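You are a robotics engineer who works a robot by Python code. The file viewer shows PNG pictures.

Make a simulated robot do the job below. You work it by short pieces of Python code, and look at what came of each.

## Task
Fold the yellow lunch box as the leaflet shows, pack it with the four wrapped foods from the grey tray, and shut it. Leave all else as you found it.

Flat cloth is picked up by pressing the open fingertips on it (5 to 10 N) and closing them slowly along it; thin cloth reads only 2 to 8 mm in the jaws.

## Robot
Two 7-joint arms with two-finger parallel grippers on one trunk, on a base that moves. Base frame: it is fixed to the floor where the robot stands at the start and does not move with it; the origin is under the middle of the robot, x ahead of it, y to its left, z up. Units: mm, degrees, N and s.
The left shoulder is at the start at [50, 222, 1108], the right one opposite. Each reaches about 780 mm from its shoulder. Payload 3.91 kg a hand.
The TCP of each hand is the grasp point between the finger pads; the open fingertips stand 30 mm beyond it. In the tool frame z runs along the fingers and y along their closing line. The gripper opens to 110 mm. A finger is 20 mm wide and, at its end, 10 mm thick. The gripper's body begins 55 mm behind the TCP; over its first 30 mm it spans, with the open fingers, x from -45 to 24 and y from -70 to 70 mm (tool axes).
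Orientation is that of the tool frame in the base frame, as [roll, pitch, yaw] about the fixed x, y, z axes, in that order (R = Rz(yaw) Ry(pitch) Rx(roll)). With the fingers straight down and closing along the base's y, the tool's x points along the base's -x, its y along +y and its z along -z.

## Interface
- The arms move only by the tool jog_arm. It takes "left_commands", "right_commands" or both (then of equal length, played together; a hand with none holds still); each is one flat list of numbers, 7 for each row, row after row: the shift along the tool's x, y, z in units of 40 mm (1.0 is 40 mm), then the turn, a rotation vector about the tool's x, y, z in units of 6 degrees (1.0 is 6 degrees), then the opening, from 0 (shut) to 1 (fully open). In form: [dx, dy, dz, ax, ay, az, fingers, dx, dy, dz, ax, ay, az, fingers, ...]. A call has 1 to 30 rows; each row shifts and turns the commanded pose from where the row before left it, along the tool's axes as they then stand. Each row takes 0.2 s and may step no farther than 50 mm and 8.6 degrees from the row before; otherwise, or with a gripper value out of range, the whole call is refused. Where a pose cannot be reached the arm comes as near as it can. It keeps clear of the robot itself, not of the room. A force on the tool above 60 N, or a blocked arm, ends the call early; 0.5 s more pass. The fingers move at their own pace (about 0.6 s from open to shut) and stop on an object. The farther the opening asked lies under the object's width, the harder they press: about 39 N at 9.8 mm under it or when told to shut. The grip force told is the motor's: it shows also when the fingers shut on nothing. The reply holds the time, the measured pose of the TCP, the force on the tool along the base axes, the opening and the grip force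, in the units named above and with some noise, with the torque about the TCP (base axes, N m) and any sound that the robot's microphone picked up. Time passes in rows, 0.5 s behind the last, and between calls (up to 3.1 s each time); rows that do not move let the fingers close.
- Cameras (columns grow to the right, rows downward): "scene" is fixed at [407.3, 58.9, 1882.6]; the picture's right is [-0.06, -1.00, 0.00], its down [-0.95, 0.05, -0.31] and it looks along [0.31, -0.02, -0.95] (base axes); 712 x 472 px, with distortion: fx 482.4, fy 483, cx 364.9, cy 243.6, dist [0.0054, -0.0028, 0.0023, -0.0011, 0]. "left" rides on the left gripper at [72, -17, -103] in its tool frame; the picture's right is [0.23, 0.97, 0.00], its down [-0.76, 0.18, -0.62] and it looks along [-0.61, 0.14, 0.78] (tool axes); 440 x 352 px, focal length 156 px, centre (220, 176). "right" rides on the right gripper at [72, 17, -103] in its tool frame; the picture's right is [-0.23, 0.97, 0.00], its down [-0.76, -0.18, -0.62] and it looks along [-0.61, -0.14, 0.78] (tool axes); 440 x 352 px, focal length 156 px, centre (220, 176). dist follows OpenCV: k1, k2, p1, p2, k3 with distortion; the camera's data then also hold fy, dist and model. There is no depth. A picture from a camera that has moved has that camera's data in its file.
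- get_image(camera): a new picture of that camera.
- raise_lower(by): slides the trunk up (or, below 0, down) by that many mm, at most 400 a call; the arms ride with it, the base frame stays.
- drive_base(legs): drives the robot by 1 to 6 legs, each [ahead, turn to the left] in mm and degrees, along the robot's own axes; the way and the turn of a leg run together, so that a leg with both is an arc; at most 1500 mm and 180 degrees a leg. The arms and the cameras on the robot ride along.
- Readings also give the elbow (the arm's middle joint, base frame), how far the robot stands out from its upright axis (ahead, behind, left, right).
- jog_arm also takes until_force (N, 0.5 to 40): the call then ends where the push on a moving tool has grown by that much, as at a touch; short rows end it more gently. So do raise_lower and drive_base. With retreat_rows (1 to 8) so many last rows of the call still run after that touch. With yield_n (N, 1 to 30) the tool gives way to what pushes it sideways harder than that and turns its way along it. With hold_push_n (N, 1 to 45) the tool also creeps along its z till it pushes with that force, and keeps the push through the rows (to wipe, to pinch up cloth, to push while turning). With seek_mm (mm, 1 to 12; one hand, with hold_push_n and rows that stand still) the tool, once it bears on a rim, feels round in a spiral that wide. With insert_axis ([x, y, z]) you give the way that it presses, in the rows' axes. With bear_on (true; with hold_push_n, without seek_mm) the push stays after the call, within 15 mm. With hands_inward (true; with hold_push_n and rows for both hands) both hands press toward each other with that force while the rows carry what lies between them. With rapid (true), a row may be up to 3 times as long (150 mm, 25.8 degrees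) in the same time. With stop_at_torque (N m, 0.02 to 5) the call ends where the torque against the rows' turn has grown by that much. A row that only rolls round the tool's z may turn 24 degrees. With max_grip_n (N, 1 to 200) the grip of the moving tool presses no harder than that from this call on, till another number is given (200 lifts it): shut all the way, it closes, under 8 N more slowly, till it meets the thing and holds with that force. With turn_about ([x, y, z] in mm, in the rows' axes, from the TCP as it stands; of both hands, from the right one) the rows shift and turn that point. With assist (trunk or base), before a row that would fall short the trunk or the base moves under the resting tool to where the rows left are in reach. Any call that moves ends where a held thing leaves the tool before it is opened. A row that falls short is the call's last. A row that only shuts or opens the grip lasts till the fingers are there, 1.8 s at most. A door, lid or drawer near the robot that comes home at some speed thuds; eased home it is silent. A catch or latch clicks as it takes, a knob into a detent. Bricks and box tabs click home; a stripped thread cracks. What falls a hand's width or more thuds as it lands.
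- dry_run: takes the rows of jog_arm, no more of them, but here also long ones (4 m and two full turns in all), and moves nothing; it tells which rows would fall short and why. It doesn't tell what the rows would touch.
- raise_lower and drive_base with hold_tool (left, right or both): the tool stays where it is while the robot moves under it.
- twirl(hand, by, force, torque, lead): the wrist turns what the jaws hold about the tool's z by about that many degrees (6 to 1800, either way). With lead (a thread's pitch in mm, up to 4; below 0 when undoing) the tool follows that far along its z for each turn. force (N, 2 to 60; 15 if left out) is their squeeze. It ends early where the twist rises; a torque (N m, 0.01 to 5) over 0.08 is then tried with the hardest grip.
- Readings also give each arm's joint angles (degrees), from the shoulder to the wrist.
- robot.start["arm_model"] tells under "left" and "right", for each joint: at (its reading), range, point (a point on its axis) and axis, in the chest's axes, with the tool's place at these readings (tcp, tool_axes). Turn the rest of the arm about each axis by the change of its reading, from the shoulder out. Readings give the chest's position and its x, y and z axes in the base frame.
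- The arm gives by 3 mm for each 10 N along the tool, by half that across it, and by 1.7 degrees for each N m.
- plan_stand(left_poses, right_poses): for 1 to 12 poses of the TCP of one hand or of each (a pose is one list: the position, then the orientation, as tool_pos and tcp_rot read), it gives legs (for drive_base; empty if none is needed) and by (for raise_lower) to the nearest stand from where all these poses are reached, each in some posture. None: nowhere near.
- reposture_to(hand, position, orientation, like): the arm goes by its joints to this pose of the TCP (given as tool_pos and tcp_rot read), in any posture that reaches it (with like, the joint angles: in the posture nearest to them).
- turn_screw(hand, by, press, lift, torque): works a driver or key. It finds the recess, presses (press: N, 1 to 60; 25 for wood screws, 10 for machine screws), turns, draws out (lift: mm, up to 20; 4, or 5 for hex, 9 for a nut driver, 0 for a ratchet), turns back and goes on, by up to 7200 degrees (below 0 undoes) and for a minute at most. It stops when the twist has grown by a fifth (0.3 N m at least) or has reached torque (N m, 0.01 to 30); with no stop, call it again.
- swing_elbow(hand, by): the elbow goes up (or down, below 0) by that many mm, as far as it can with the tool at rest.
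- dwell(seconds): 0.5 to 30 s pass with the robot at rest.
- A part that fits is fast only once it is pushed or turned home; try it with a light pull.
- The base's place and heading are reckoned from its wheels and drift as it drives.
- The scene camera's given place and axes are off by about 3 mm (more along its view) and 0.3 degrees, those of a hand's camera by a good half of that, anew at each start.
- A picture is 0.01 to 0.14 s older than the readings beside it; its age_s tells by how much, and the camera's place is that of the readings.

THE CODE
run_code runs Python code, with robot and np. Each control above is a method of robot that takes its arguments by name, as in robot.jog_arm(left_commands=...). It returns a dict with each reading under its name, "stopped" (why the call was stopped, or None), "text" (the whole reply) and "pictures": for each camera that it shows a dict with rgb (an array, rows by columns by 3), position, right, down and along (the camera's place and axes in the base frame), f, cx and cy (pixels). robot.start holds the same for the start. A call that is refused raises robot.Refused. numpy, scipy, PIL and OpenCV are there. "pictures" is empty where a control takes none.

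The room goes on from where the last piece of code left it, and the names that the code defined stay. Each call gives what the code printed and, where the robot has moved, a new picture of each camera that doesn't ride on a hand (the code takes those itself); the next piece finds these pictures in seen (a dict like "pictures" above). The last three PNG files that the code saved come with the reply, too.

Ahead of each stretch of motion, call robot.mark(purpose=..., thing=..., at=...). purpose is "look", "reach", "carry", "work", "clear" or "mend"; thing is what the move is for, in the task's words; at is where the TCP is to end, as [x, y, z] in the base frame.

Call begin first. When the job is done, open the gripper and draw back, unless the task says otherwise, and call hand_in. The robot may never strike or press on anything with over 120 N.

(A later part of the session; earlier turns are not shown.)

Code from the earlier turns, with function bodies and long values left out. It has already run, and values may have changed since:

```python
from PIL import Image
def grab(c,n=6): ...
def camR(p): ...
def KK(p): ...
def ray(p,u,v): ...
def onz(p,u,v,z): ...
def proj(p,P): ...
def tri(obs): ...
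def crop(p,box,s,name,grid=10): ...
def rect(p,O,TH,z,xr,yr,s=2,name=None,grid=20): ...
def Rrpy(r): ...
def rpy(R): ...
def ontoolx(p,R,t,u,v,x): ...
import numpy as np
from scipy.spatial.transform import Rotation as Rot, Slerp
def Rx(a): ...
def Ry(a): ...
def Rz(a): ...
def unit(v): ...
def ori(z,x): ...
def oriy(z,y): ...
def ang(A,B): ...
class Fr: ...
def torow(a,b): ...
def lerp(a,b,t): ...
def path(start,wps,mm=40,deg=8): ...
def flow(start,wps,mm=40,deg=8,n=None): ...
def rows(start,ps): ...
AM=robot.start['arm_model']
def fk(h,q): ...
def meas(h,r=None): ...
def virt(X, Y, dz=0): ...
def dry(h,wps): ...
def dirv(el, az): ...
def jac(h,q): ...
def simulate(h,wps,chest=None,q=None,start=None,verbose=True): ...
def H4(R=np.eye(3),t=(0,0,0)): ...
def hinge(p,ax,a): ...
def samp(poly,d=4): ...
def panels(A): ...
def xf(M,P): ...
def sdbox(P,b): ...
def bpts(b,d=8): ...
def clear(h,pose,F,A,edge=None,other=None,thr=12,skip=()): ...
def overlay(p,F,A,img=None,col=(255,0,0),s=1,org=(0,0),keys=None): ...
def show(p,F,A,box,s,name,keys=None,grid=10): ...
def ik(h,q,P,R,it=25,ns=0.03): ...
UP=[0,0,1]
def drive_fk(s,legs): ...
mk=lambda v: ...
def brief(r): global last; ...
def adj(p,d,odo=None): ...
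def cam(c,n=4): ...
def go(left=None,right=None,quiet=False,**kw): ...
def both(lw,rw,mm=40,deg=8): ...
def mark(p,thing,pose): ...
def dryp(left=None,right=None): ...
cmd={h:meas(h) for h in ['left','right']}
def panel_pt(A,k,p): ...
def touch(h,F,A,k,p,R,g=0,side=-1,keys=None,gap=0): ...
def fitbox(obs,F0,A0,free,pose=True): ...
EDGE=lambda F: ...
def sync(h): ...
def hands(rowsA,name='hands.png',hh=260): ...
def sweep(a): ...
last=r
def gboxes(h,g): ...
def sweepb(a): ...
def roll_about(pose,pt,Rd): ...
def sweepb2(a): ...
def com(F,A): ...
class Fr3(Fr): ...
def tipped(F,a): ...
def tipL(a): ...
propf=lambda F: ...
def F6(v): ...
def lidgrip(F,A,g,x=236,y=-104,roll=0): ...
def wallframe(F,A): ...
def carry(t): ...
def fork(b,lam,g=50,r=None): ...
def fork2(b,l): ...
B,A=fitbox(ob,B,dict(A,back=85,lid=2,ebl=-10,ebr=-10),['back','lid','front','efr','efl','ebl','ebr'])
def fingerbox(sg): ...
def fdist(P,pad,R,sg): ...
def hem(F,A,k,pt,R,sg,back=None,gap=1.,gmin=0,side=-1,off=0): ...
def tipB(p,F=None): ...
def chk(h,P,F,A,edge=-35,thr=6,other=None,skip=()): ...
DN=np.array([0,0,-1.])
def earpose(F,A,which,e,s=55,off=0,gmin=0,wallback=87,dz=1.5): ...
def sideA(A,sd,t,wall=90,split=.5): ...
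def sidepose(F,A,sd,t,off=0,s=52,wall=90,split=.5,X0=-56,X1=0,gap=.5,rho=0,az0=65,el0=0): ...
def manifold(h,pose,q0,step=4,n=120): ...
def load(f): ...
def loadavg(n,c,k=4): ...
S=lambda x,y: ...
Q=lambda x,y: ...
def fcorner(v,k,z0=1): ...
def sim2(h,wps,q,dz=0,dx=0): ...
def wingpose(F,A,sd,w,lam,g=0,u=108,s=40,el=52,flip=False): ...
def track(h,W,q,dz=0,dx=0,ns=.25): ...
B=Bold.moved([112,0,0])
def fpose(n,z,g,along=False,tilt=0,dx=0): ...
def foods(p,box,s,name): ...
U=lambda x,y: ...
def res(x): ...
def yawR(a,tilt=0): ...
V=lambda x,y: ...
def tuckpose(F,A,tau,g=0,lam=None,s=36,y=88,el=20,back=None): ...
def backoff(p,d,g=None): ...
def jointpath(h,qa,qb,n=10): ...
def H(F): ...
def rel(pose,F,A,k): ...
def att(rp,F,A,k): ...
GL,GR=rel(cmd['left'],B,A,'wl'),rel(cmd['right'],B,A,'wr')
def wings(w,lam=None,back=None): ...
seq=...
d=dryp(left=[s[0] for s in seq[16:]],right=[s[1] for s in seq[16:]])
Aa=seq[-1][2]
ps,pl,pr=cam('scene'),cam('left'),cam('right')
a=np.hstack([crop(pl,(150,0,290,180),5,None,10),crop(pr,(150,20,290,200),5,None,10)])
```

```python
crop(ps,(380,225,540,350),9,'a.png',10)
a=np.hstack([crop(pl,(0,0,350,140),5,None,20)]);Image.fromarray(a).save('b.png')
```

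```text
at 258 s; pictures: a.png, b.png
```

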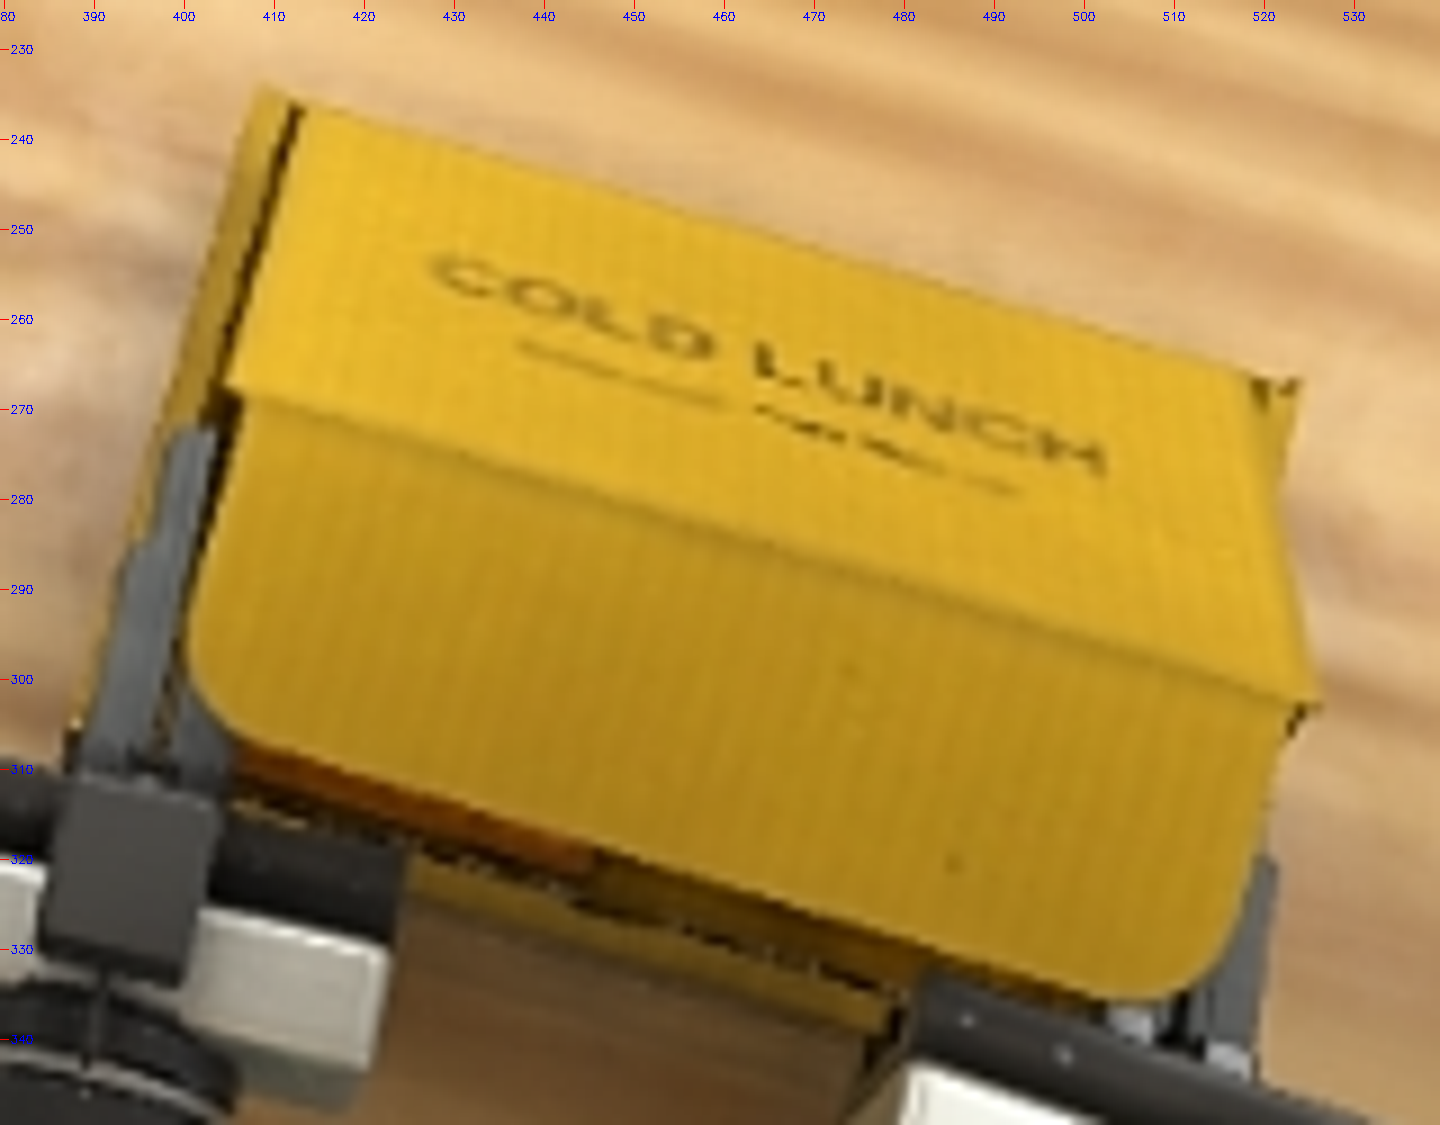

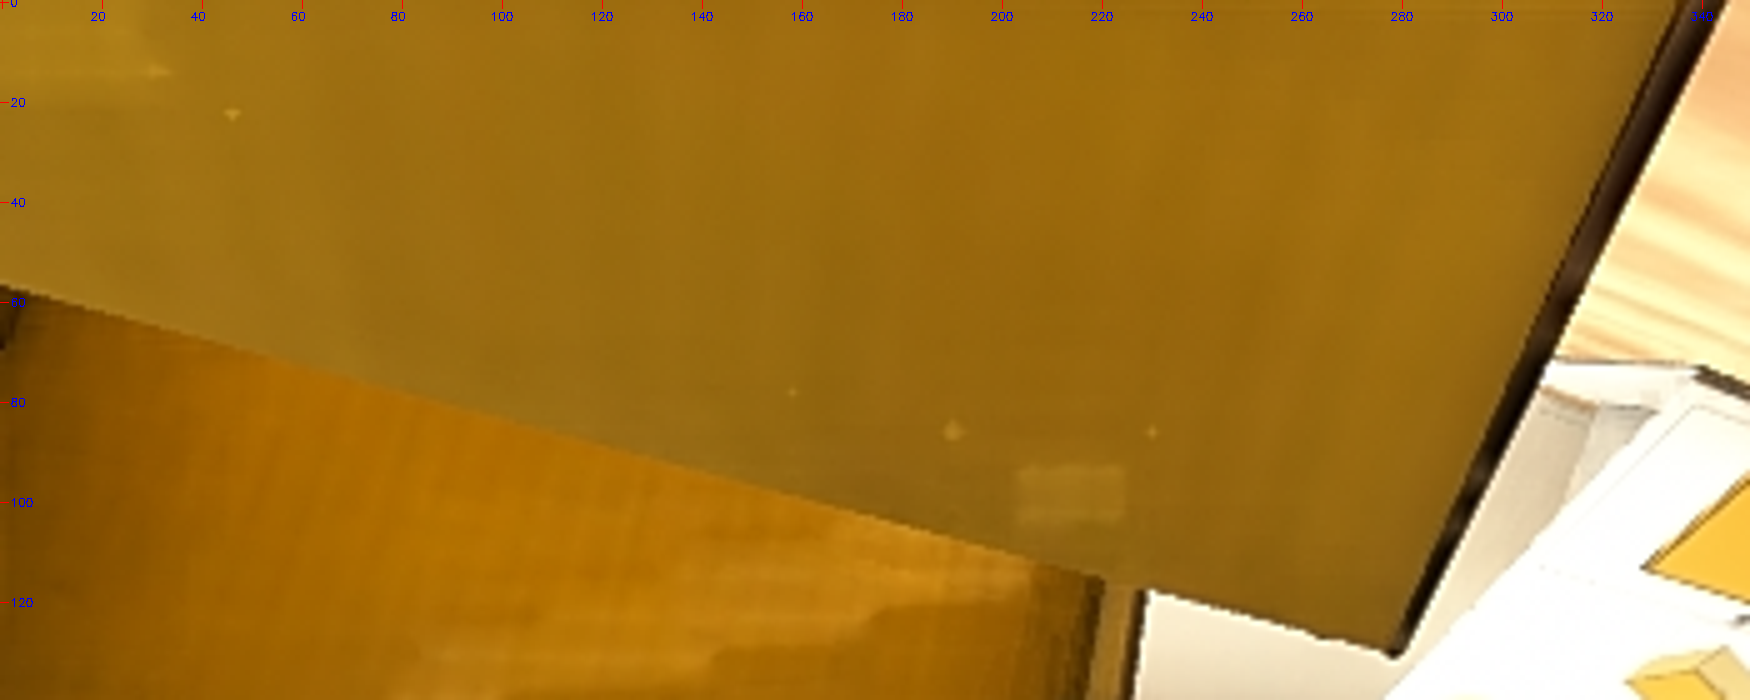

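```python
Sx=lambda x,y:(x/9+380-.5,y/9+225-.5)
for nm,pts,z in (('side wall back corners',[(258,83),(1303,378)],73.3),('front top',[(420,863),(850,980)],72),('front bottom',[(410,897),(860,1032)],-2),('lid back',[(308,105),(1240,372)],73),('lid front',[(222,385),(1323,707)],186)):
    print(nm,[B.l(onz(ps,*Sx(*p),842.8+z)).round(1) for p in pts])
# lid pose from the two grips
for h,G,k in(('left',GL,'wl'),('right',GR,'wr')):
    m=meas(h);Rw=m[1]@G[1].T;tw=m[0]-Rw@G[0];sd=1 if h=='left' else -1
    print(h,[B.l(Rw@np.array([x,sd*111,-1])+tw).round(1) for x in(151,306)])
```

```text
side wall back corners [array([ 80.2, 126.5,  73.3]), array([  78.4, -123. ,   73.3])]
front top [array([-87.2,  45.3,  72. ]), array([-85.5, -52. ,  72. ])]
front bottom [array([-81.4,  40. ,  -2. ]), array([-82.2, -70. ,  -2. ])]
lid back [array([ 78.3, 113.8,  73. ]), array([  75.9, -108.9,   73. ])]
lid front [array([-26.3, 116.2, 186. ]), array([ -28.6, -110.7,  186. ])]
left [array([ 78.1, 113.7,  71.4]), array([-27.3, 113.9, 185. ])]
right [array([  78.3, -110.9,   73.8]), array([ -27.9, -111.3,  186.7])]
at 258 s; pictures: none, as the robot has not moved
```

```python
B=B.moved([-1.5,1.6,0],-.35)
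A.update(back=90,lid=43,front=85.5,wl=92,wr=92)
RP=ori(dirv(60,92),UP)
def press(th,gap=0,u=128,y=-48,F=None,back=90):
    Ab=dict(A,lid=th+90-back,back=back);return touch('right',F or B,Ab,'lid',(151+u,y),RP,0,-1,gap=gap),Ab
c=cmd['right'];o1=(c[0],c[1],16/110);Rc_=B.R.T@c[1]
p0,_=press(43,gap=0);p1,_=press(43,gap=14)
def mixR(Ra,Rb,t): return lerp((np.zeros(3),Ra,0),(np.zeros(3),Rb,0),t)[1]
b1=backoff(o1,33);t1=tipB(b1)
W=[b1,B.pose(t1+[-4,-36,10],mixR(Rc_,RP,.14),12),B.pose([-34,-160,178],mixR(Rc_,RP,.55),0),B.pose([4,-105,200],mixR(Rc_,RP,.9),0),p1]
PR=flow(o1,W,28,8)
chk('right',PR,B,dict(A,wr=87),edge=-145,thr=10,other=cmd['left'])
print(len(PR),tipB(p0),dryp(right=[o1]+PR+[p0]));simulate('right',W+[p0,press(66)[0],press(90)[0]]);
```

```text
0 [ -45.5 -110.5  121.3] 16 [(2.8, 'fa', 'wr'), (9.7, 'fb', 'wr')]
1 [ -52.1 -126.6  127.2] 14 [(1.0, 'fb', 'wr')]
15 [ -1.3 -48.  171.1] right hand would fall short: row 3, 4, 5, 6, 7, 8, 9, 10, 11, 12, 13 (row 3: joint 3, 4, 5 at its end (1 is at the shoulder); short by 12.0 mm and 3.0 degrees; another posture of the arm reaches the last pose; with assist the robot looks for a place from which the rows are in reach)
right 0 [ 117   21 -137  142 -164   98  139] err 0 0 worst 0 elb [ 309. -318.  114.] wr [ 235. -118.  -81.]
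right 1 [ 109   56 -120  144 -164   72   97] err 19 5 worst 19 elb [ 224. -460.   49.] wr [ 263. -187.  -36.]
right 2 [ 117   73 -108  126  -90   42    2] err 0 0 worst 2 elb [ 146. -502.   42.] wr [ 338. -287.   55.]
right 3 [108  46 -93  90 -58  72 -41] err 0 0 worst 0 elb [ 261. -422.   67.] wr [ 477. -237.  120.]
right 4 [104  33 -92  79 -58  77 -46] err 0 0 worst 0 elb [ 304. -365.   64.] wr [ 511. -169.  109.]
right 5 [103  34 -91  83 -59  75 -44] err 0 0 worst 0 elb [ 300. -374.   59.] wr [ 500. -170.   99.]
right 6 [100  40 -93  96 -64  69 -40] err 0 0 worst 0 elb [ 289. -397.   40.] wr [ 466. -170.   57.]
right 7 [ 94  42 -94 100 -69  63 -39] err 0 0 worst 0 elb [ 285. -405.   14.] wr [ 453. -170.    4.]
at 258 s; pictures: scene
```

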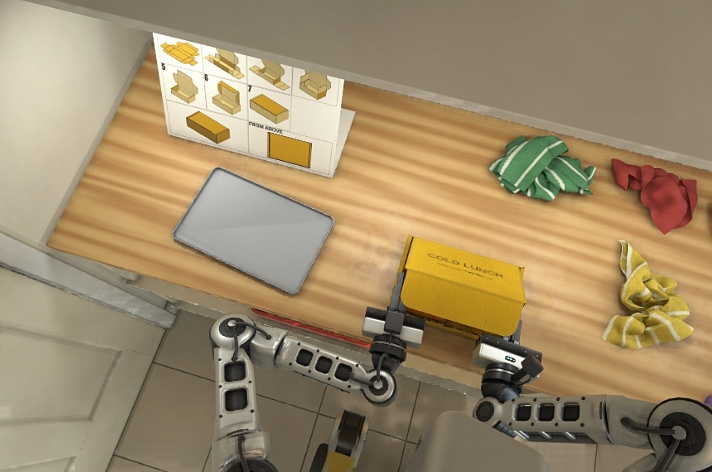

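```python
print(tipB(c),np.degrees(np.arcsin(-Rc_[2,2])),np.degrees(np.arctan2(Rc_[1,2],Rc_[0,2])))
W=[B.pose([-47,-111,100],ori(dirv(21,3),UP),16),B.pose([-53,-122,100],ori(dirv(27,4),UP),14),B.pose([-44,-160,122],ori(dirv(38,16),UP),4),B.pose([-14,-160,180],ori(dirv(52,50),UP),0),B.pose([8,-105,200],ori(dirv(59,82),UP),0),p1]
PR=flow(o1,W,26,8)
chk('right',PR,B,dict(A,wr=87),edge=-145,thr=10,other=cmd['left'])
print(len(PR),dryp(right=[o1]+PR+[p0]));simulate('right',W);
```

```text
[ -18.7 -111.3  113.8] 15.454688181606567 -1.673673371313395
0 [ -43.4 -111.   101.7] 16 [(3.6, 'fa', 'wr')]
1 [ -52.5 -123.7  101. ] 14 [(2.6, 'fb', 'wr')]
15 right hand would fall short: row 4 (row 4: joint 3, 4 at its end (1 is at the shoulder); short by 26.0 mm and 8.0 degrees; another posture of the arm reaches the last pose; with assist the robot looks for a place from which the rows are in reach)
right 0 [ 125   17 -147  142 -164   85  146] err 0 0 worst 0 elb [ 297. -296.  150.] wr [ 245. -134.  -83.]
right 1 [ 120   33 -138  144 -162   80  128] err 0 0 worst 0 elb [ 279. -373.  117.] wr [ 249. -149.  -63.]
right 2 [ 121   63 -126  140 -140   54   81] err 0 0 worst 0 elb [ 183. -480.   68.] wr [ 287. -221.   -5.]
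right 3 [ 117   62 -105  111  -74   56   -3] err 0 0 worst 0 elb [ 191. -477.   66.] wr [ 397. -276.   91.]
right 4 [107  43 -92  85 -58  76 -39] err 0 0 worst 0 elb [ 272. -409.   69.] wr [ 490. -229.  126.]
right 5 [104  33 -90  79 -59  78 -46] err 0 0 worst 0 elb [ 304. -366.   61.] wr [ 511. -169.  109.]
at 258 s; pictures: scene
```

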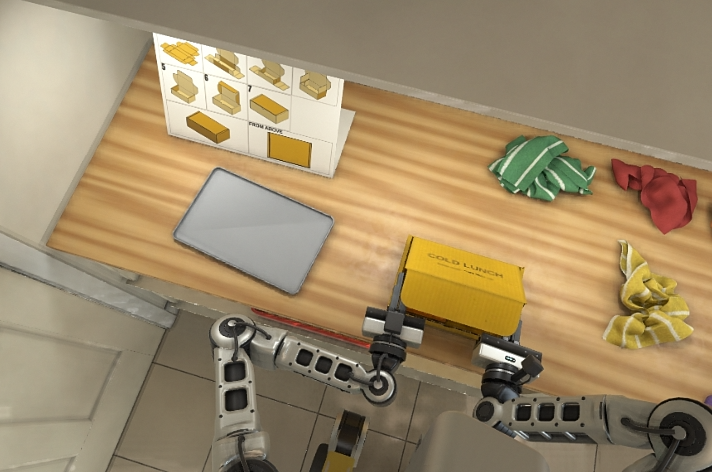

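```python
cands={
'a':[B.pose([-47,-111,100],ori(dirv(21,2),UP),16),B.pose([-52,-124,99],ori(dirv(26,1),UP),14),B.pose([-30,-156,98],ori(dirv(27,4),UP),6),B.pose([10,-186,112],ori(dirv(32,16),UP),0),B.pose([30,-165,175],ori(dirv(48,52),UP),0),B.pose([16,-105,198],ori(dirv(59,82),UP),0),p1],
'b':[B.pose([-47,-111,100],ori(dirv(21,0),UP),16),B.pose([-50,-130,98],ori(dirv(25,-3),UP),12),B.pose([-20,-165,96],ori(dirv(25,0),UP),6),B.pose([25,-190,112],ori(dirv(30,16),UP),0),B.pose([34,-165,175],ori(dirv(48,52),UP),0),B.pose([16,-105,198],ori(dirv(59,82),UP),0),p1]}
for k,W in cands.items():
    PR=[W[0]]+flow(W[0],W[1:],24,7.5);PR=path(o1,[PR[0]],20,8)+PR[1:]
    print(k);chk('right',PR,B,dict(A,wr=87),edge=-145,thr=10,other=cmd['left'])
    print(len(PR),dryp(right=[o1]+PR+[p0]));simulate('right',W[:5]);cands[k]=PR
```

```text
a
0 [ -32.8 -111.1  106.9] 16 [(3.7, 'fa', 'wr'), (5.5, 'fa2', 'wr'), (9.4, 'fb', 'wr')]
1 [ -47. -111.  100.] 16 [(3.6, 'fa', 'wr')]
2 [ -48.  -129.8   98.8] 13 [(0.8, 'fb', 'wr')]
4 [ -19.8 -163.5  101.5] 4 [(4.9, 'body', 'tuck')]
19 right hand would fall short: row 6 (row 6: joint 3, 4, 5 at its end (1 is at the shoulder); short by 24.0 mm and 4.0 degrees; another posture of the arm reaches the last pose; with assist the robot looks for a place from which the rows are in reach)
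right 0 [ 122   19 -144  142 -164   87  142] err 0 0 worst 0 elb [ 300. -309.  137.] wr [ 245. -132.  -84.]
right 1 [ 118   31 -137  143 -161   84  129] err 0 0 worst 0 elb [ 287. -364.  112.] wr [ 248. -141.  -67.]
right 2 [ 118   46 -136  141 -164   72  116] err 2 1 worst 2 elb [ 249. -425.   91.] wr [ 274. -180.  -59.]
right 3 [ 121   63 -133  130 -153   43   85] err 0 0 worst 0 elb [ 185. -481.   64.] wr [ 329. -250.  -34.]
right 4 [ 118   58 -112  101  -65   49  -16] err 0 0 worst 0 elb [ 206. -465.   74.] wr [ 438. -293.   76.]
b
0 [ -32.8 -111.1  106.9] 16 [(3.6, 'fa', 'wr'), (5.3, 'fa2', 'wr'), (9.3, 'fb', 'wr')]
1 [ -47. -111.  100.] 16 [(3.7, 'fa', 'wr')]
2 [ -46.6 -134.    97.8] 11 [(4.2, 'fb', 'wr')]
4 [ -16.7 -166.8   97.1] 6 [(7.7, 'body', 'tuck')]
5 [   0.8 -176.3  103.3] 3 [(8.5, 'body', 'tuck')]
20 right hand would fall short: row 6, 7, 8 (row 6: joint 3, 5 at its end (1 is at the shoulder); short by 13.0 mm and 2.0 degrees; another posture of the arm reaches the last pose; with assist the robot looks for a place from which the rows are in reach)
right 0 [ 116   24 -137  141 -164   91  135] err 0 0 worst 0 elb [ 306. -333.  107.] wr [ 245. -125.  -84.]
right 1 [ 113   32 -132  142 -160   90  127] err 0 0 worst 0 elb [ 294. -369.   89.] wr [ 248. -133.  -71.]
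right 2 [ 126   34 -147  139 -164   74  131] err 2 2 worst 2 elb [ 266. -380.  133.] wr [ 280. -174.  -69.]
right 3 [  92   68 -101  128 -150   46   70] err 0 0 worst 0 elb [ 179. -491.   -0.] wr [ 340. -255.  -40.]
right 4 [103  59 -93 100 -73  56 -13] err 0 0 worst 0 elb [ 215. -468.   37.] wr [ 442. -293.   76.]
at 258 s; pictures: scene
```

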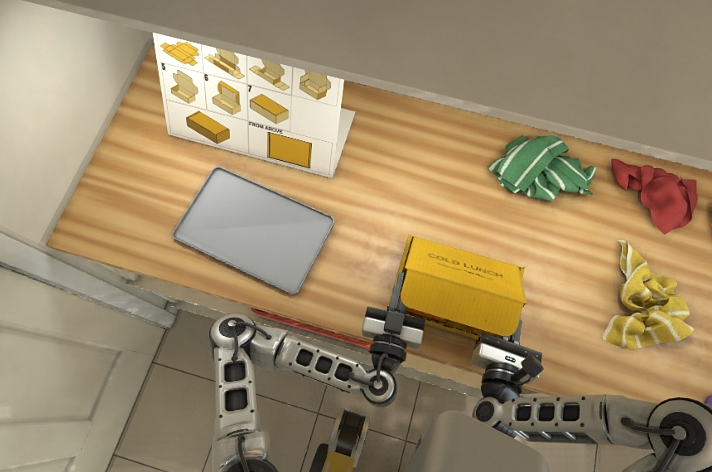

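```python
import inspect
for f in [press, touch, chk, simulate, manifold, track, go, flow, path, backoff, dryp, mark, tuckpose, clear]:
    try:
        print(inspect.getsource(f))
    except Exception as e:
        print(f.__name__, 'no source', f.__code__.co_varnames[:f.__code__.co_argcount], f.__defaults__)
print(A)
ps=robot.get_image(camera='scene')
print(ps.keys())
```

```text
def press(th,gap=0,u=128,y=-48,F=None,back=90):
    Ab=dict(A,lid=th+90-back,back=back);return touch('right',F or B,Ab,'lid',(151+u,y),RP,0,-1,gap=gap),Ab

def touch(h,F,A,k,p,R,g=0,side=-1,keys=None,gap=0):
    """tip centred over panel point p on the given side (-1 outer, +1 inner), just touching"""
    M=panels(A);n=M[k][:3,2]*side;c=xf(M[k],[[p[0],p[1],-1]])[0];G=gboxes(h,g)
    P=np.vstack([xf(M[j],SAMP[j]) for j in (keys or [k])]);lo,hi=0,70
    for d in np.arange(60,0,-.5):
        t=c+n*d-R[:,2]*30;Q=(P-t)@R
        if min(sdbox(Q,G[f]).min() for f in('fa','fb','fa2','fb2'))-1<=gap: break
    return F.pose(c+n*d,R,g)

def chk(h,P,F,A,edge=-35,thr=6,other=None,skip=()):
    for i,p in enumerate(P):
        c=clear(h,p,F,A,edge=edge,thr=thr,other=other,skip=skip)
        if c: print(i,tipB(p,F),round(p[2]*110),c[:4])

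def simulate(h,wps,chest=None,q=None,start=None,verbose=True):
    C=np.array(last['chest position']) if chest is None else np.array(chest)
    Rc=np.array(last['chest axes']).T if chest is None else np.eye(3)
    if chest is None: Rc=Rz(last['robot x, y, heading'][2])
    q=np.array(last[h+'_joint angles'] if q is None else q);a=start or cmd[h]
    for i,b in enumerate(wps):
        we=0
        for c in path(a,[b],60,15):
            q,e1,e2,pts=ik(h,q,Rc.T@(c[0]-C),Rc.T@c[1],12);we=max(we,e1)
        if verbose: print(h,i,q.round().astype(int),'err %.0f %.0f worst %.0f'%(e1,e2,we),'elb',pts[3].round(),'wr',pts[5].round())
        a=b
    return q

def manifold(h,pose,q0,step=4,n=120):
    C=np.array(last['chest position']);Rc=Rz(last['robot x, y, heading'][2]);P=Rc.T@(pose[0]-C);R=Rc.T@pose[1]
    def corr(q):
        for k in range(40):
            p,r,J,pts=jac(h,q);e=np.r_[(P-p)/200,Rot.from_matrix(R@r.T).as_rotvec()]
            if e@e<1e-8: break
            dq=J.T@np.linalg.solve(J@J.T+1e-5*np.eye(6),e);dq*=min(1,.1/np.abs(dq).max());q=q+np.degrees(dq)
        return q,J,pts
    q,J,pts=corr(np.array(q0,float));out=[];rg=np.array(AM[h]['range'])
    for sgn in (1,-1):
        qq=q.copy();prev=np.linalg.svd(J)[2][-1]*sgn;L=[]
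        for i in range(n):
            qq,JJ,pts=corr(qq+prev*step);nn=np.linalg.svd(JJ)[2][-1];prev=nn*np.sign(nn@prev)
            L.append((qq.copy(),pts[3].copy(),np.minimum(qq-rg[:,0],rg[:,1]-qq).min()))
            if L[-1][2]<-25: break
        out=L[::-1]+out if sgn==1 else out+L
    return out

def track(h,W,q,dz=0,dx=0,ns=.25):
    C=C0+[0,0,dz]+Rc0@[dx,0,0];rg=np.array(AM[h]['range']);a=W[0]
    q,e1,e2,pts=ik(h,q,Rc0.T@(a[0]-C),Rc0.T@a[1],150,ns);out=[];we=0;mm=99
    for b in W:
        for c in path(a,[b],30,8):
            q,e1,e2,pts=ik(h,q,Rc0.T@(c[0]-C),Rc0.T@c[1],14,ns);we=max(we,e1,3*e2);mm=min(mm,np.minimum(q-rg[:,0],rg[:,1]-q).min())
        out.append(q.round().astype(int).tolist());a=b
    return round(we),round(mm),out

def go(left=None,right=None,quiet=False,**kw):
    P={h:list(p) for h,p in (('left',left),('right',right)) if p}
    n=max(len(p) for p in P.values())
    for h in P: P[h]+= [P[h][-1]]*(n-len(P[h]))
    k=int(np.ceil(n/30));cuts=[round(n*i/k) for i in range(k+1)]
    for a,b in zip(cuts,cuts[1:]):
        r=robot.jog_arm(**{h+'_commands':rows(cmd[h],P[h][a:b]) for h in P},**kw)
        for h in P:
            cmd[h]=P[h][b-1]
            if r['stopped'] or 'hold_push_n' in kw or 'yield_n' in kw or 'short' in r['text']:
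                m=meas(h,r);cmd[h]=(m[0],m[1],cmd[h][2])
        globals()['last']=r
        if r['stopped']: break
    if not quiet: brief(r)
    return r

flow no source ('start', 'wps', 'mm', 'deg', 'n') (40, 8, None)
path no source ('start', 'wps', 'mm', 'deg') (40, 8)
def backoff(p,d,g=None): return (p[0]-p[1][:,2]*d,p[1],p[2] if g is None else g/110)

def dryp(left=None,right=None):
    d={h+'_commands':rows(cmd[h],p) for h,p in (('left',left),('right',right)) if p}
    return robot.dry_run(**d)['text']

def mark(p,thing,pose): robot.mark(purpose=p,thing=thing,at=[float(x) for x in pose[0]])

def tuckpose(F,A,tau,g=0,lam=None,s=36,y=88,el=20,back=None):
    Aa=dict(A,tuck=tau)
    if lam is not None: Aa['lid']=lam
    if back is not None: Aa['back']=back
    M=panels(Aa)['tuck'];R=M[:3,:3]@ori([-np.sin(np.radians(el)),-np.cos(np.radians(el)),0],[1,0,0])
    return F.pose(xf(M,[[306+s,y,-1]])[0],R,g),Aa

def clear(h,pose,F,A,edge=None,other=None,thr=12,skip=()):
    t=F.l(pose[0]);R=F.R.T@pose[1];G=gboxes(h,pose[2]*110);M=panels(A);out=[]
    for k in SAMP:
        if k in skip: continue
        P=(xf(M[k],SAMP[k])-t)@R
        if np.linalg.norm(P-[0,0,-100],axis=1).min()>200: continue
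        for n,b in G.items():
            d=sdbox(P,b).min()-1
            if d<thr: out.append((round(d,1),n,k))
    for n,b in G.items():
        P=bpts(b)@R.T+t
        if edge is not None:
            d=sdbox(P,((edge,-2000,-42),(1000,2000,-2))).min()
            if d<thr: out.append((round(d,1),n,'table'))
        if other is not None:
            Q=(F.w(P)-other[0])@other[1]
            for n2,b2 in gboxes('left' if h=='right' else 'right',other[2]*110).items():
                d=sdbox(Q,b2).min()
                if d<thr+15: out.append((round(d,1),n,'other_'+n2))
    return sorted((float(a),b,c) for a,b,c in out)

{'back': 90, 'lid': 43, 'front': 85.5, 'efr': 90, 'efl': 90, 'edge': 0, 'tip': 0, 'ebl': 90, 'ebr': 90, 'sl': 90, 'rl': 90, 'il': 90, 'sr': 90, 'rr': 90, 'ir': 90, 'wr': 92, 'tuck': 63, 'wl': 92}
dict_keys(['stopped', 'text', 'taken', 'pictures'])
at 258 s; pictures: none, as the robot has not moved
```

```python
ps=cam('scene','s');pl=cam('left','l');pr=cam('right','r')
show(ps,B,A,(340,180,640,400),3,'s_now.png')
hands([(pl,pr,B,A)])
for h in ('left','right'):
    print(h,gboxes(h,0))
print(last['text'])
```

```text
Traceback (most recent call last):
  File "code161", line 2, in <module>
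    ps=cam('scene','s');pl=cam('left','l');pr=cam('right','r')
  File "code13", line 29, in cam
    def cam(c,n=4): return adj(grab(c,n),CAL[c],ODO if c=='scene' else None)
                               ~~~~^^^^^
  File "code2", line 4, in grab
    ps=[robot.get_image(camera=c)['pictures'][c] for i in range(n)]
                                                          ~~~~~^^^
TypeError: 'str' object cannot be interpreted as an integer
at 258 s; pictures: none, as the robot has not moved
```

```python
ps=cam('scene');pl=cam('left');pr=cam('right')
crop(ps,(340,180,640,400),3,'s_raw.png')
show(ps,B,A,(340,180,640,400),3,'s_now.png')
hands([(pl,pr,B,A)])
for h in ('left','right'):
    print(h,gboxes(h,0))
print(last['text'])
```

```text
left {'fa': ((-9.5, 0.0, 2), (9.5, 9.0, 29.5)), 'fb': ((-9.5, -9.0, 2), (9.5, -0.0, 29.5)), 'fa2': ((-11, 0.0, -55), (11, 14.0, 2)), 'fb2': ((-11, -14.0, -55), (11, -0.0, 2)), 'body': ((-24, -70, -100), (24, 70, -55)), 'lump': ((-45, -20, -102), (-24, 20, -55)), 'cam': ((55, -37, -140), (100, 3, -90)), 'wrist': ((-43, -43, -235), (43, 43, -100))}
right {'fa': ((-9.5, 0.0, 2), (9.5, 9.0, 29.5)), 'fb': ((-9.5, -9.0, 2), (9.5, -0.0, 29.5)), 'fa2': ((-11, 0.0, -55), (11, 14.0, 2)), 'fb2': ((-11, -14.0, -55), (11, -0.0, 2)), 'body': ((-24, -70, -100), (24, 70, -55)), 'lump': ((-45, -20, -102), (-24, 20, -55)), 'cam': ((55, -3, -140), (100, 37, -90)), 'wrist': ((-43, -43, -235), (43, 43, -100))}
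time: 258.1
left_tool_pos: [616.9, -27.5, 962.5]
left_tcp_rot: [-152.0, 85.1, -169.0]
left_force: [1.8, 4.2, 1.4]
left_torque: [-0.16, 0.04, 0.07]
left_opening: 2.2
left_gripper_force: 38.6
left_joint angles: [52.8, 33.4, -84.6, 130.7, -30.2, -97.1, 85.1]
left_elbow: [537.4, 298.2, 948.6]
right_tool_pos: [542.4, -231.6, 966.9]
right_tcp_rot: [-171.6, -74.6, -30.8]
right_force: [0.6, -2.5, 2.4]
right_torque: [-0.13, -0.04, -0.07]
right_opening: 2.2
right_gripper_force: 38.8
right_joint angles: [120.3, 17.9, -142.3, 136.5, -163.4, 91.2, 144.1]
right_elbow: [346.5, -351.7, 1236.1]
left joints allow a turn about the tool's z of: [330.0, -130.0]
right joints allow a turn about the tool's z of: [30.0, -320.0]
trunk travel left (down, up): [-347.0, 135.0]
robot x, y, heading: [164.9, 40.9, -20.7]
stands out: [480.0, 293.0, 429.0, 370.0]
chest position: [165.8, 41.4, 1105.2]
chest axes: [[0.9367, -0.35, 0.0002], [0.35, 0.9367, -0.0002], [-0.0001, 0.0002, 1.0]]
at 258 s; pictures: s_raw.png, s_now.png, hands.png
```

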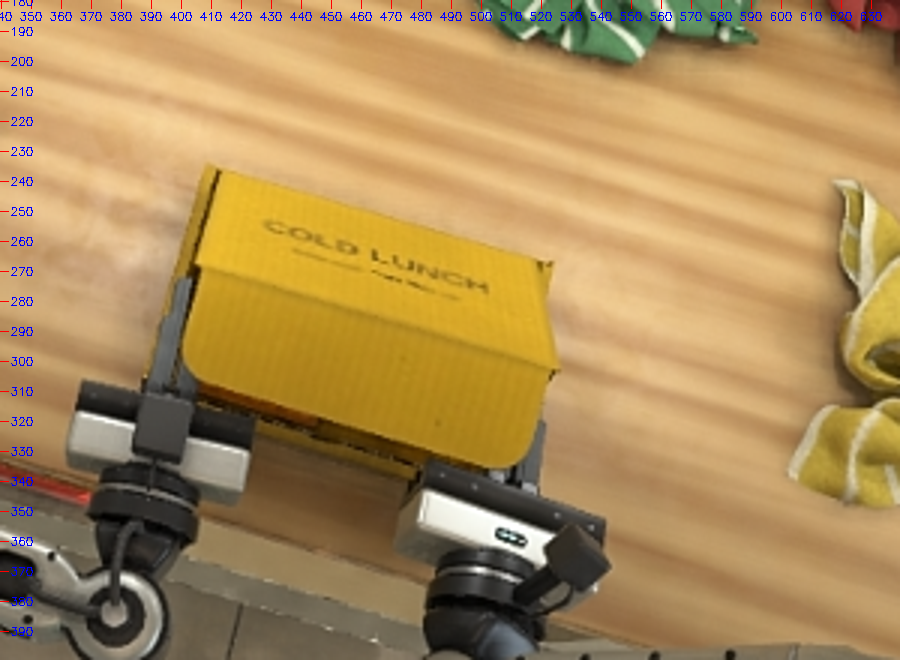

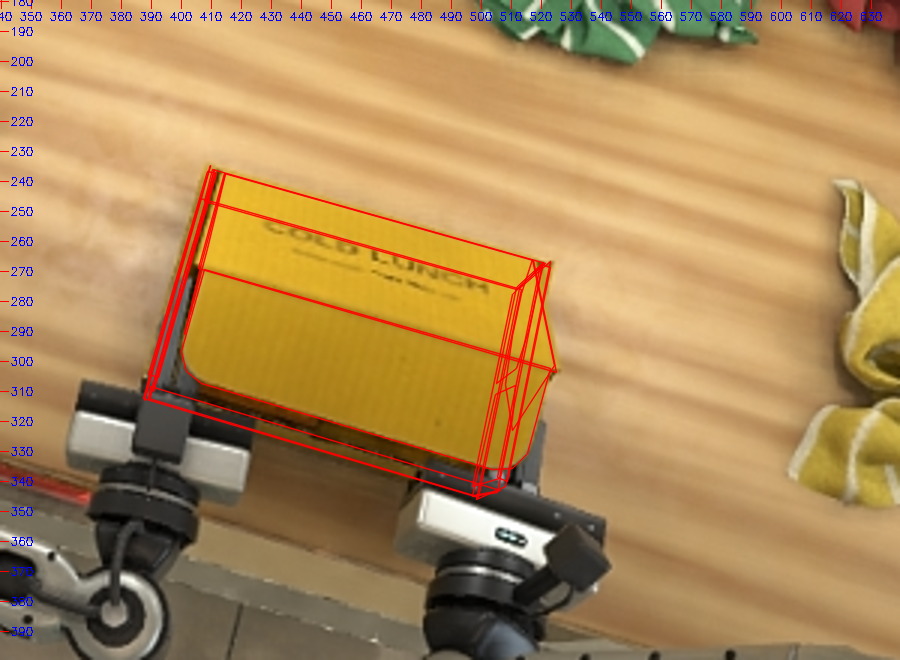

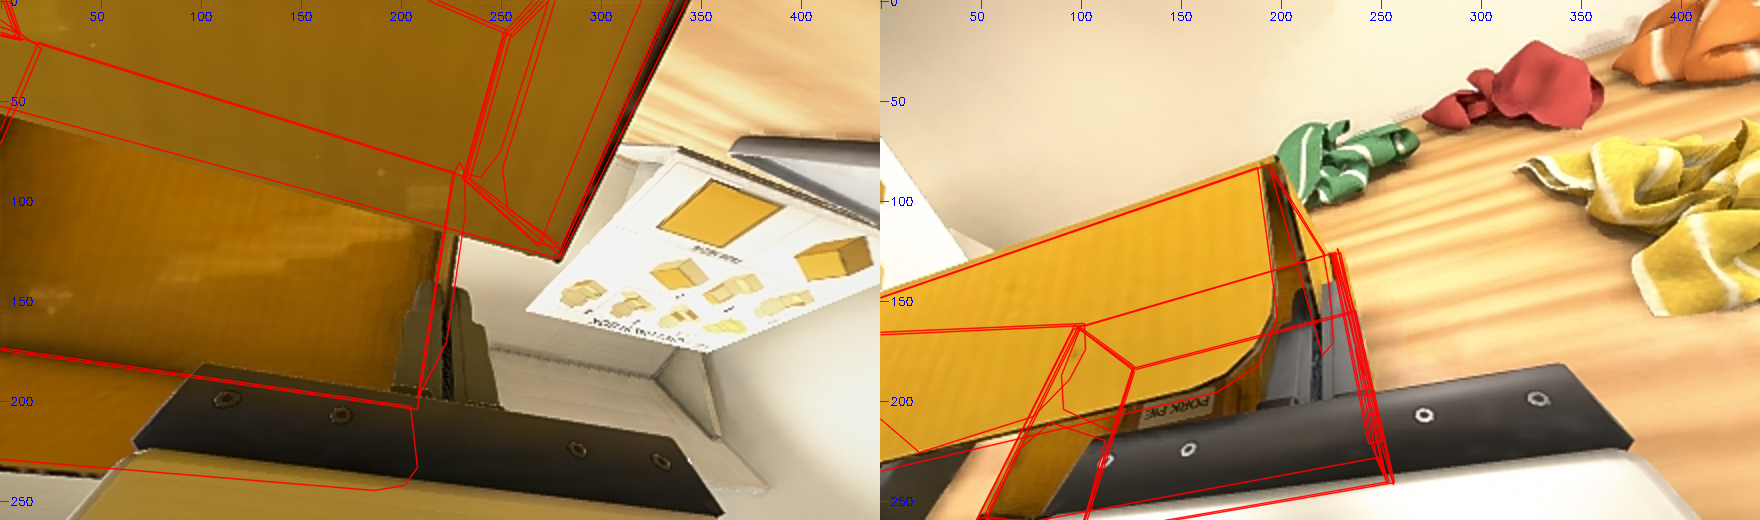

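```python
print(AM['left']['range'],AM['right']['range'])
C0=np.array(last['chest position']);Rc0=Rz(last['robot x, y, heading'][2])
qL=np.array(last['left_joint angles']);qR=np.array(last['right_joint angles'])
for h,q in(('left',qL),('right',qR)):
    p,r,J,pts=jac(h,q);print(h,[B.l(C0+Rc0@x).round().tolist() for x in pts],tipB(cmd[h]))
print(B.R.T@Rc0[:,0])
LP=ori(dirv(60,-92),DN)
def pressL(th,gap=0,u=122,y=8,F=None,R=None):
    Ab=dict(A,lid=th);return touch('left',F or B,Ab,'lid',(151+u,y),LP if R is None else R,0,-1,gap=gap),Ab
def tuckR(th,tau,s=46,gap=0,el=32,az=0,y=-4,F=None):
    Ab=dict(A,lid=th,tuck=tau);return touch('right',F or B,Ab,'tuck',(306+s,y),ori(dirv(el,az),UP),0,-1,gap=gap),Ab
oL=(cmd['left'][0],cmd['left'][1],16/110)
WL=[oL,B.pose([-50,110,118],ori(dirv(7,-2),DN),16),B.pose([-58,135,122],ori(dirv(14,-12),DN),12),B.pose([-45,150,160],ori(dirv(32,-48),DN),4),B.pose([-5,115,192],ori(dirv(50,-80),DN),0),pressL(43,14)[0],pressL(43)[0]]
PL=flow(oL,WL[1:]);print(len(PL));chk('left',PL,B,A,edge=-145,thr=8,other=cmd['right'])
oR=(cmd['right'][0],cmd['right'][1],16/110)
WR=[oR,B.pose([-50,-111,112],ori(dirv(16,-2),UP),16),B.pose([-120,-85,122],ori(dirv(22,0),UP),4),B.pose([-122,-30,150],ori(dirv(30,0),UP),0),tuckR(58,63,gap=8)[0],tuckR(58,63)[0],tuckR(60,108)[0],tuckR(68,108,s=32)[0]]
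print([tipB(p) for p in WR])
for dx in(0,-60,-100,-140,-180):
    print(dx,'L',track('left',WL+[pressL(t)[0] for t in(60,75,90)],qL,0,dx))
    print(dx,'R',track('right',WR,qR,0,dx))
```

```text
[[-66.0, 170.0], [-23.0, 147.0], [-147.0, 147.0], [2.0, 144.0], [-164.0, 164.0], [-115.0, 115.0], [-172.0, 172.0]] [[-66.0, 170.0], [-23.0, 147.0], [-147.0, 147.0], [2.0, 144.0], [-164.0, 164.0], [-115.0, 115.0], [-172.0, 172.0]]
left [[-445.0, 173.0, 262.0], [-445.0, 237.0, 262.0], [-385.0, 286.0, 217.0], [-236.0, 383.0, 107.0], [-226.0, 289.0, 109.0], [-239.0, 96.0, 135.0], [-184.0, 98.0, 131.0]] [-18.7 106.7 116.8]
right [[-448.0, -143.0, 262.0], [-448.0, -207.0, 262.0], [-375.0, -235.0, 305.0], [-193.0, -289.0, 393.0], [-192.0, -227.0, 322.0], [-232.0, -105.0, 175.0], [-179.0, -107.0, 160.0]] [ -18.7 -111.3  113.8]
[ 1.   -0.01  0.  ]
16
0 [-50.7 112.5 118.4] 16 [(3.0, 'fb', 'wl')]
1 [-55.6 127.9 120.9] 13 [(5.4, 'fb', 'wl')]
10 [-18.2 125.5 181.2] 1 [(5.6, 'fb', 'lid')]
15 [  2.7   8.  166.7] 0 [(-0.3, 'fb', 'lid'), (5.9, 'fa', 'lid')]
[array([ -18.7, -111.3,  113.8]), array([ -50., -111.,  112.]), array([-120.,  -85.,  122.]), array([-122.,  -30.,  150.]), array([-98.3,  -4. , 140.2]), array([-93.7,  -4. , 132.4]), array([-67.7,  -4. , 104.1]), array([-71.4,  -4. ,  97.5])]
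0 L (14, 0, [[9, 13, -43, 131, -46, -67, 48], [4, 16, -42, 139, -40, -68, 41], [7, 27, -31, 144, -12, -68, 36], [44, 65, -34, 131, 76, -53, 9], [83, 45, -61, 94, 107, -80, -30], [92, 22, -73, 75, 106, -84, -36], [91, 23, -74, 79, 105, -82, -34], [88, 27, -74, 88, 103, -79, -30], [84, 29, -75, 94, 99, -76, -28], [79, 30, -75, 96, 96, -74, -28]])
0 R (24, 0, [[120, 18, -142, 136, -164, 91, 143], [116, 20, -139, 141, -164, 98, 140], [117, 7, -126, 144, -141, 107, 146], [124, 10, -112, 143, -126, 96, 136], [120, 8, -111, 135, -127, 93, 131], [118, 8, -112, 134, -129, 93, 131], [111, 10, -115, 130, -137, 93, 127], [110, 9, -116, 130, -138, 93, 129]])
-60 L (0, 9, [[20, 14, -42, 120, -39, -65, 53], [16, 18, -40, 129, -32, -67, 46], [18, 29, -32, 135, -5, -66, 39], [52, 57, -41, 117, 77, -55, 2], [85, 36, -62, 76, 106, -83, -39], [93, 12, -71, 51, 104, -88, -50], [92, 14, -72, 57, 104, -86, -47], [88, 19, -73, 69, 102, -82, -42], [84, 22, -73, 75, 100, -79, -39], [80, 23, -73, 78, 97, -77, -39]])
-60 R (0, 0, [[121, 17, -145, 124, -164, 78, 143], [119, 19, -142, 130, -164, 85, 139], [108, 27, -122, 142, -158, 98, 124], [117, 18, -112, 135, -135, 92, 122], [114, 14, -111, 126, -134, 88, 119], [113, 14, -112, 125, -135, 88, 119], [106, 15, -113, 120, -142, 86, 116], [106, 14, -114, 121, -143, 86, 117]])
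-100 L (0, 17, [[27, 15, -43, 112, -35, -63, 57], [23, 19, -41, 121, -28, -65, 50], [25, 31, -35, 127, -2, -63, 42], [57, 52, -45, 107, 79, -55, -3], [87, 29, -62, 61, 104, -85, -47], [96, -3, -65, 19, 96, -93, -67], [93, 4, -67, 34, 99, -91, -60], [89, 12, -71, 52, 101, -85, -51], [85, 15, -72, 60, 100, -82, -48], [81, 17, -72, 63, 97, -79, -48]])
-100 R (0, 0, [[120, 16, -145, 116, -164, 71, 141], [119, 19, -143, 122, -164, 77, 138], [104, 32, -118, 135, -161, 91, 115], [113, 21, -111, 128, -138, 88, 114], [111, 16, -110, 119, -136, 84, 112], [109, 16, -111, 118, -138, 84, 111], [104, 16, -112, 112, -143, 81, 109], [103, 16, -113, 113, -144, 81, 111]])
-140 L (49, 10, [[34, 16, -45, 103, -32, -61, 61], [31, 21, -44, 113, -25, -62, 54], [34, 33, -40, 118, 0, -59, 46], [62, 48, -48, 97, 82, -54, -9], [90, 19, -60, 40, 101, -89, -57], [99, -9, -57, 12, 88, -89, -76], [98, -9, -57, 12, 88, -90, -75], [92, -2, -61, 21, 92, -91, -67], [87, 6, -68, 39, 97, -86, -60], [83, 8, -69, 43, 96, -82, -59]])
-140 R (0, 0, [[117, 16, -144, 107, -164, 64, 138], [118, 19, -142, 114, -164, 70, 135], [101, 33, -114, 127, -162, 85, 109], [109, 23, -109, 120, -141, 83, 107], [108, 17, -109, 111, -138, 79, 105], [106, 17, -110, 110, -139, 79, 105], [102, 16, -111, 104, -144, 75, 104], [101, 16, -111, 105, -145, 76, 105]])
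-180 L (67, 10, [[42, 16, -49, 93, -30, -58, 66], [39, 21, -47, 103, -22, -59, 59], [41, 33, -45, 109, 2, -54, 49], [66, 42, -50, 85, 84, -55, -16], [98, 4, -51, 12, 90, -90, -75], [98, -9, -54, 12, 85, -84, -77], [98, -9, -54, 12, 85, -84, -77], [95, -9, -56, 12, 86, -86, -77], [92, -9, -56, 12, 86, -86, -78], [89, -9, -56, 12, 85, -84, -78]])
-180 R (0, 0, [[113, 17, -141, 97, -164, 58, 133], [115, 19, -140, 104, -164, 64, 131], [98, 33, -111, 119, -162, 78, 105], [106, 23, -108, 112, -142, 78, 102], [105, 17, -108, 102, -139, 74, 99], [104, 17, -109, 101, -140, 74, 99], [100, 15, -110, 95, -143, 69, 98], [99, 15, -110, 95, -144, 70, 99]])
at 258 s; pictures: none, as the robot has not moved
```

```python
mark('work','lunch box lid',cmd['left'])
before={h:meas(h,last) for h in('left','right')}
r=robot.drive_base(legs=[[-80,0]],hold_tool='both');last=r
print(r['text'])
for h in('left','right'):
    m=meas(h,r);print(h,tipB(m),'d',(B.R.T@(m[0]-before[h][0])).round(1),np.degrees(Rot.from_matrix(m[1]@before[h][1].T).as_rotvec()).round(1))
ps=cam('scene');pl=cam('left');pr=cam('right')
show(ps,B,A,(340,180,640,400),3,'s_now.png')
hands([(pl,pr,B,A)])
```

```text
time: 260.5
left_tool_pos: [617.0, -29.2, 963.3]
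left_tcp_rot: [-154.9, 85.1, -172.5]
left_force: [0.4, 4.8, 1.2]
left_torque: [-0.22, -0.09, 0.02]
left_opening: 2.2
left_gripper_force: 39.3
left_joint angles: [56.9, 32.0, -80.1, 116.0, -23.7, -83.8, 87.2]
left_elbow: [473.1, 311.3, 965.4]
right_tool_pos: [542.0, -233.5, 967.8]
right_tcp_rot: [-171.6, -74.4, -31.1]
right_force: [-1.4, -1.6, 1.4]
right_torque: [0.02, -0.05, -0.09]
right_opening: 2.2
right_gripper_force: 39.0
right_joint angles: [120.2, 18.1, -144.0, 120.6, -164.0, 75.5, 140.9]
right_elbow: [270.7, -319.6, 1237.7]
trunk travel left (down, up): [-348.0, 134.0]
robot x, y, heading: [91.9, 67.8, -20.4]
stands out: [560.0, 293.0, 425.0, 370.0]
chest position: [91.1, 69.0, 1105.8]
chest axes: [[0.9358, -0.3525, 0.0005], [0.3525, 0.9358, -0.0001], [-0.0004, 0.0003, 1.0]]
left [-18.8 106.9 118.2] d [ 0.7 -1.6  0.8] [ 0.2  0.  -0.6]
right [ -19.4 -113.2  117. ] d [ 0.3 -1.9  0.9] [ 0.1  0.2 -0.3]
at 261 s; pictures: scene, s_now.png, hands.png
```

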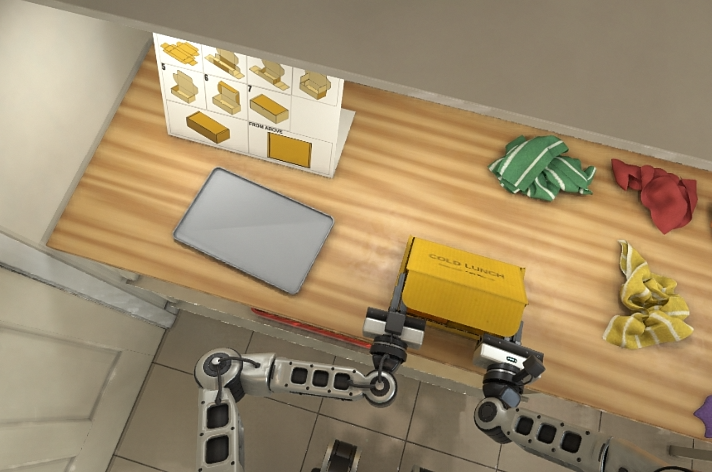

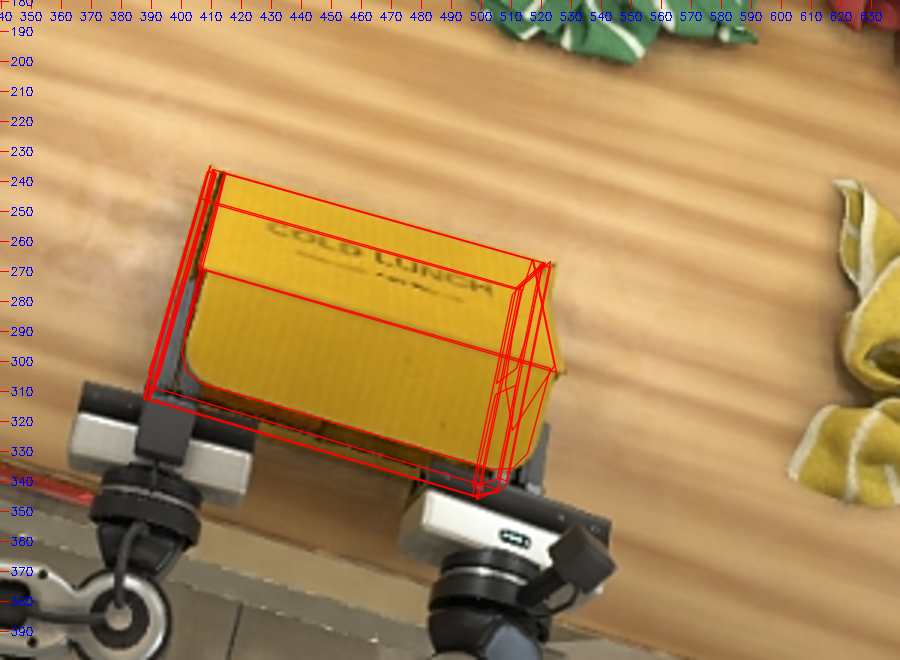

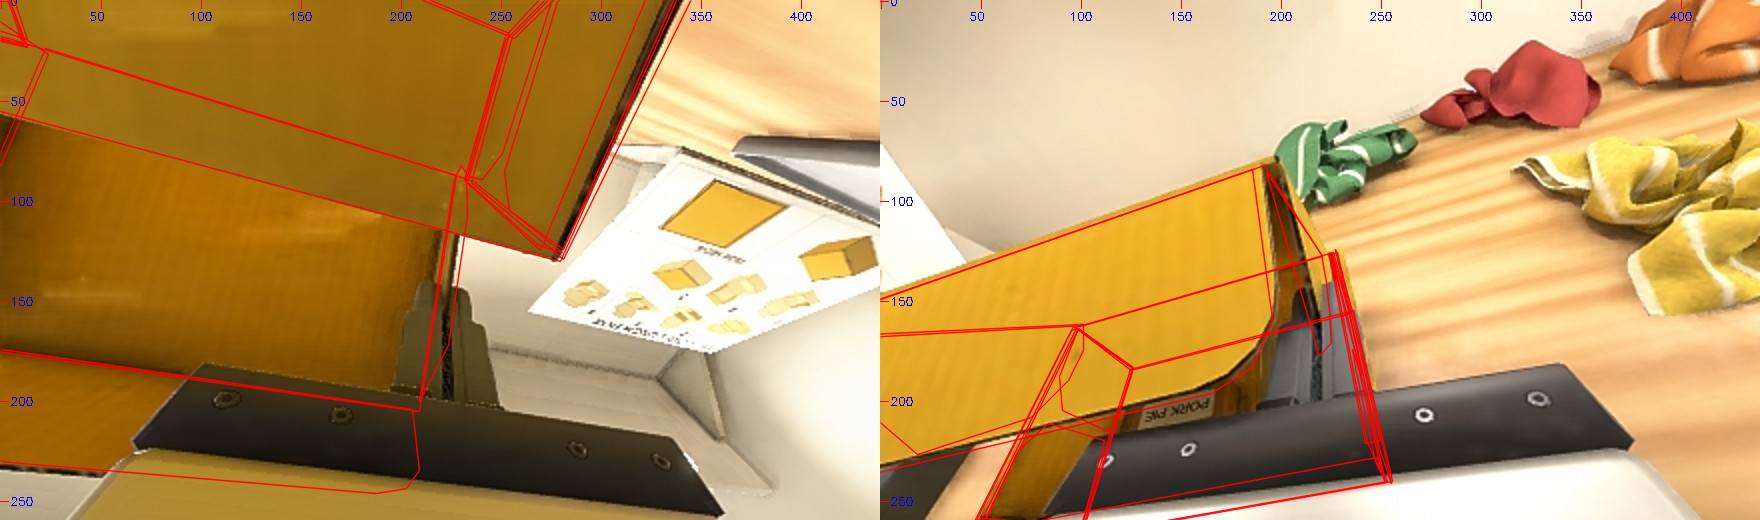

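```python
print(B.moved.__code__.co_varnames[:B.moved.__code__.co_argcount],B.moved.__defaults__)
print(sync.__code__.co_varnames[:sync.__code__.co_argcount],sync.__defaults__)
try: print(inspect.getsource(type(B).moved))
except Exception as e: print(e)
print(vars(B))
```

```text
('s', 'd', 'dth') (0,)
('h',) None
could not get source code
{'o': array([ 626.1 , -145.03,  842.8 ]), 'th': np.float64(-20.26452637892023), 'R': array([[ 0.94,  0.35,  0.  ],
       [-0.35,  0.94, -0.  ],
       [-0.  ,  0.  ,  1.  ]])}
at 261 s; pictures: none, as the robot has not moved
```

```python
B_old=B
t=B.moved([0.4,-2,0],0);print(t.o-B.o, B.R@[0.4,-2,0])
t=B.moved([0,0,0],-.3);print(t.o-B.o,t.th-B.th)
```

```text
[-0.32 -2.01  0.  ] [-0.32 -2.01  0.  ]
[0. 0. 0.] -0.3000000000000007
at 261 s; pictures: none, as the robot has not moved
```

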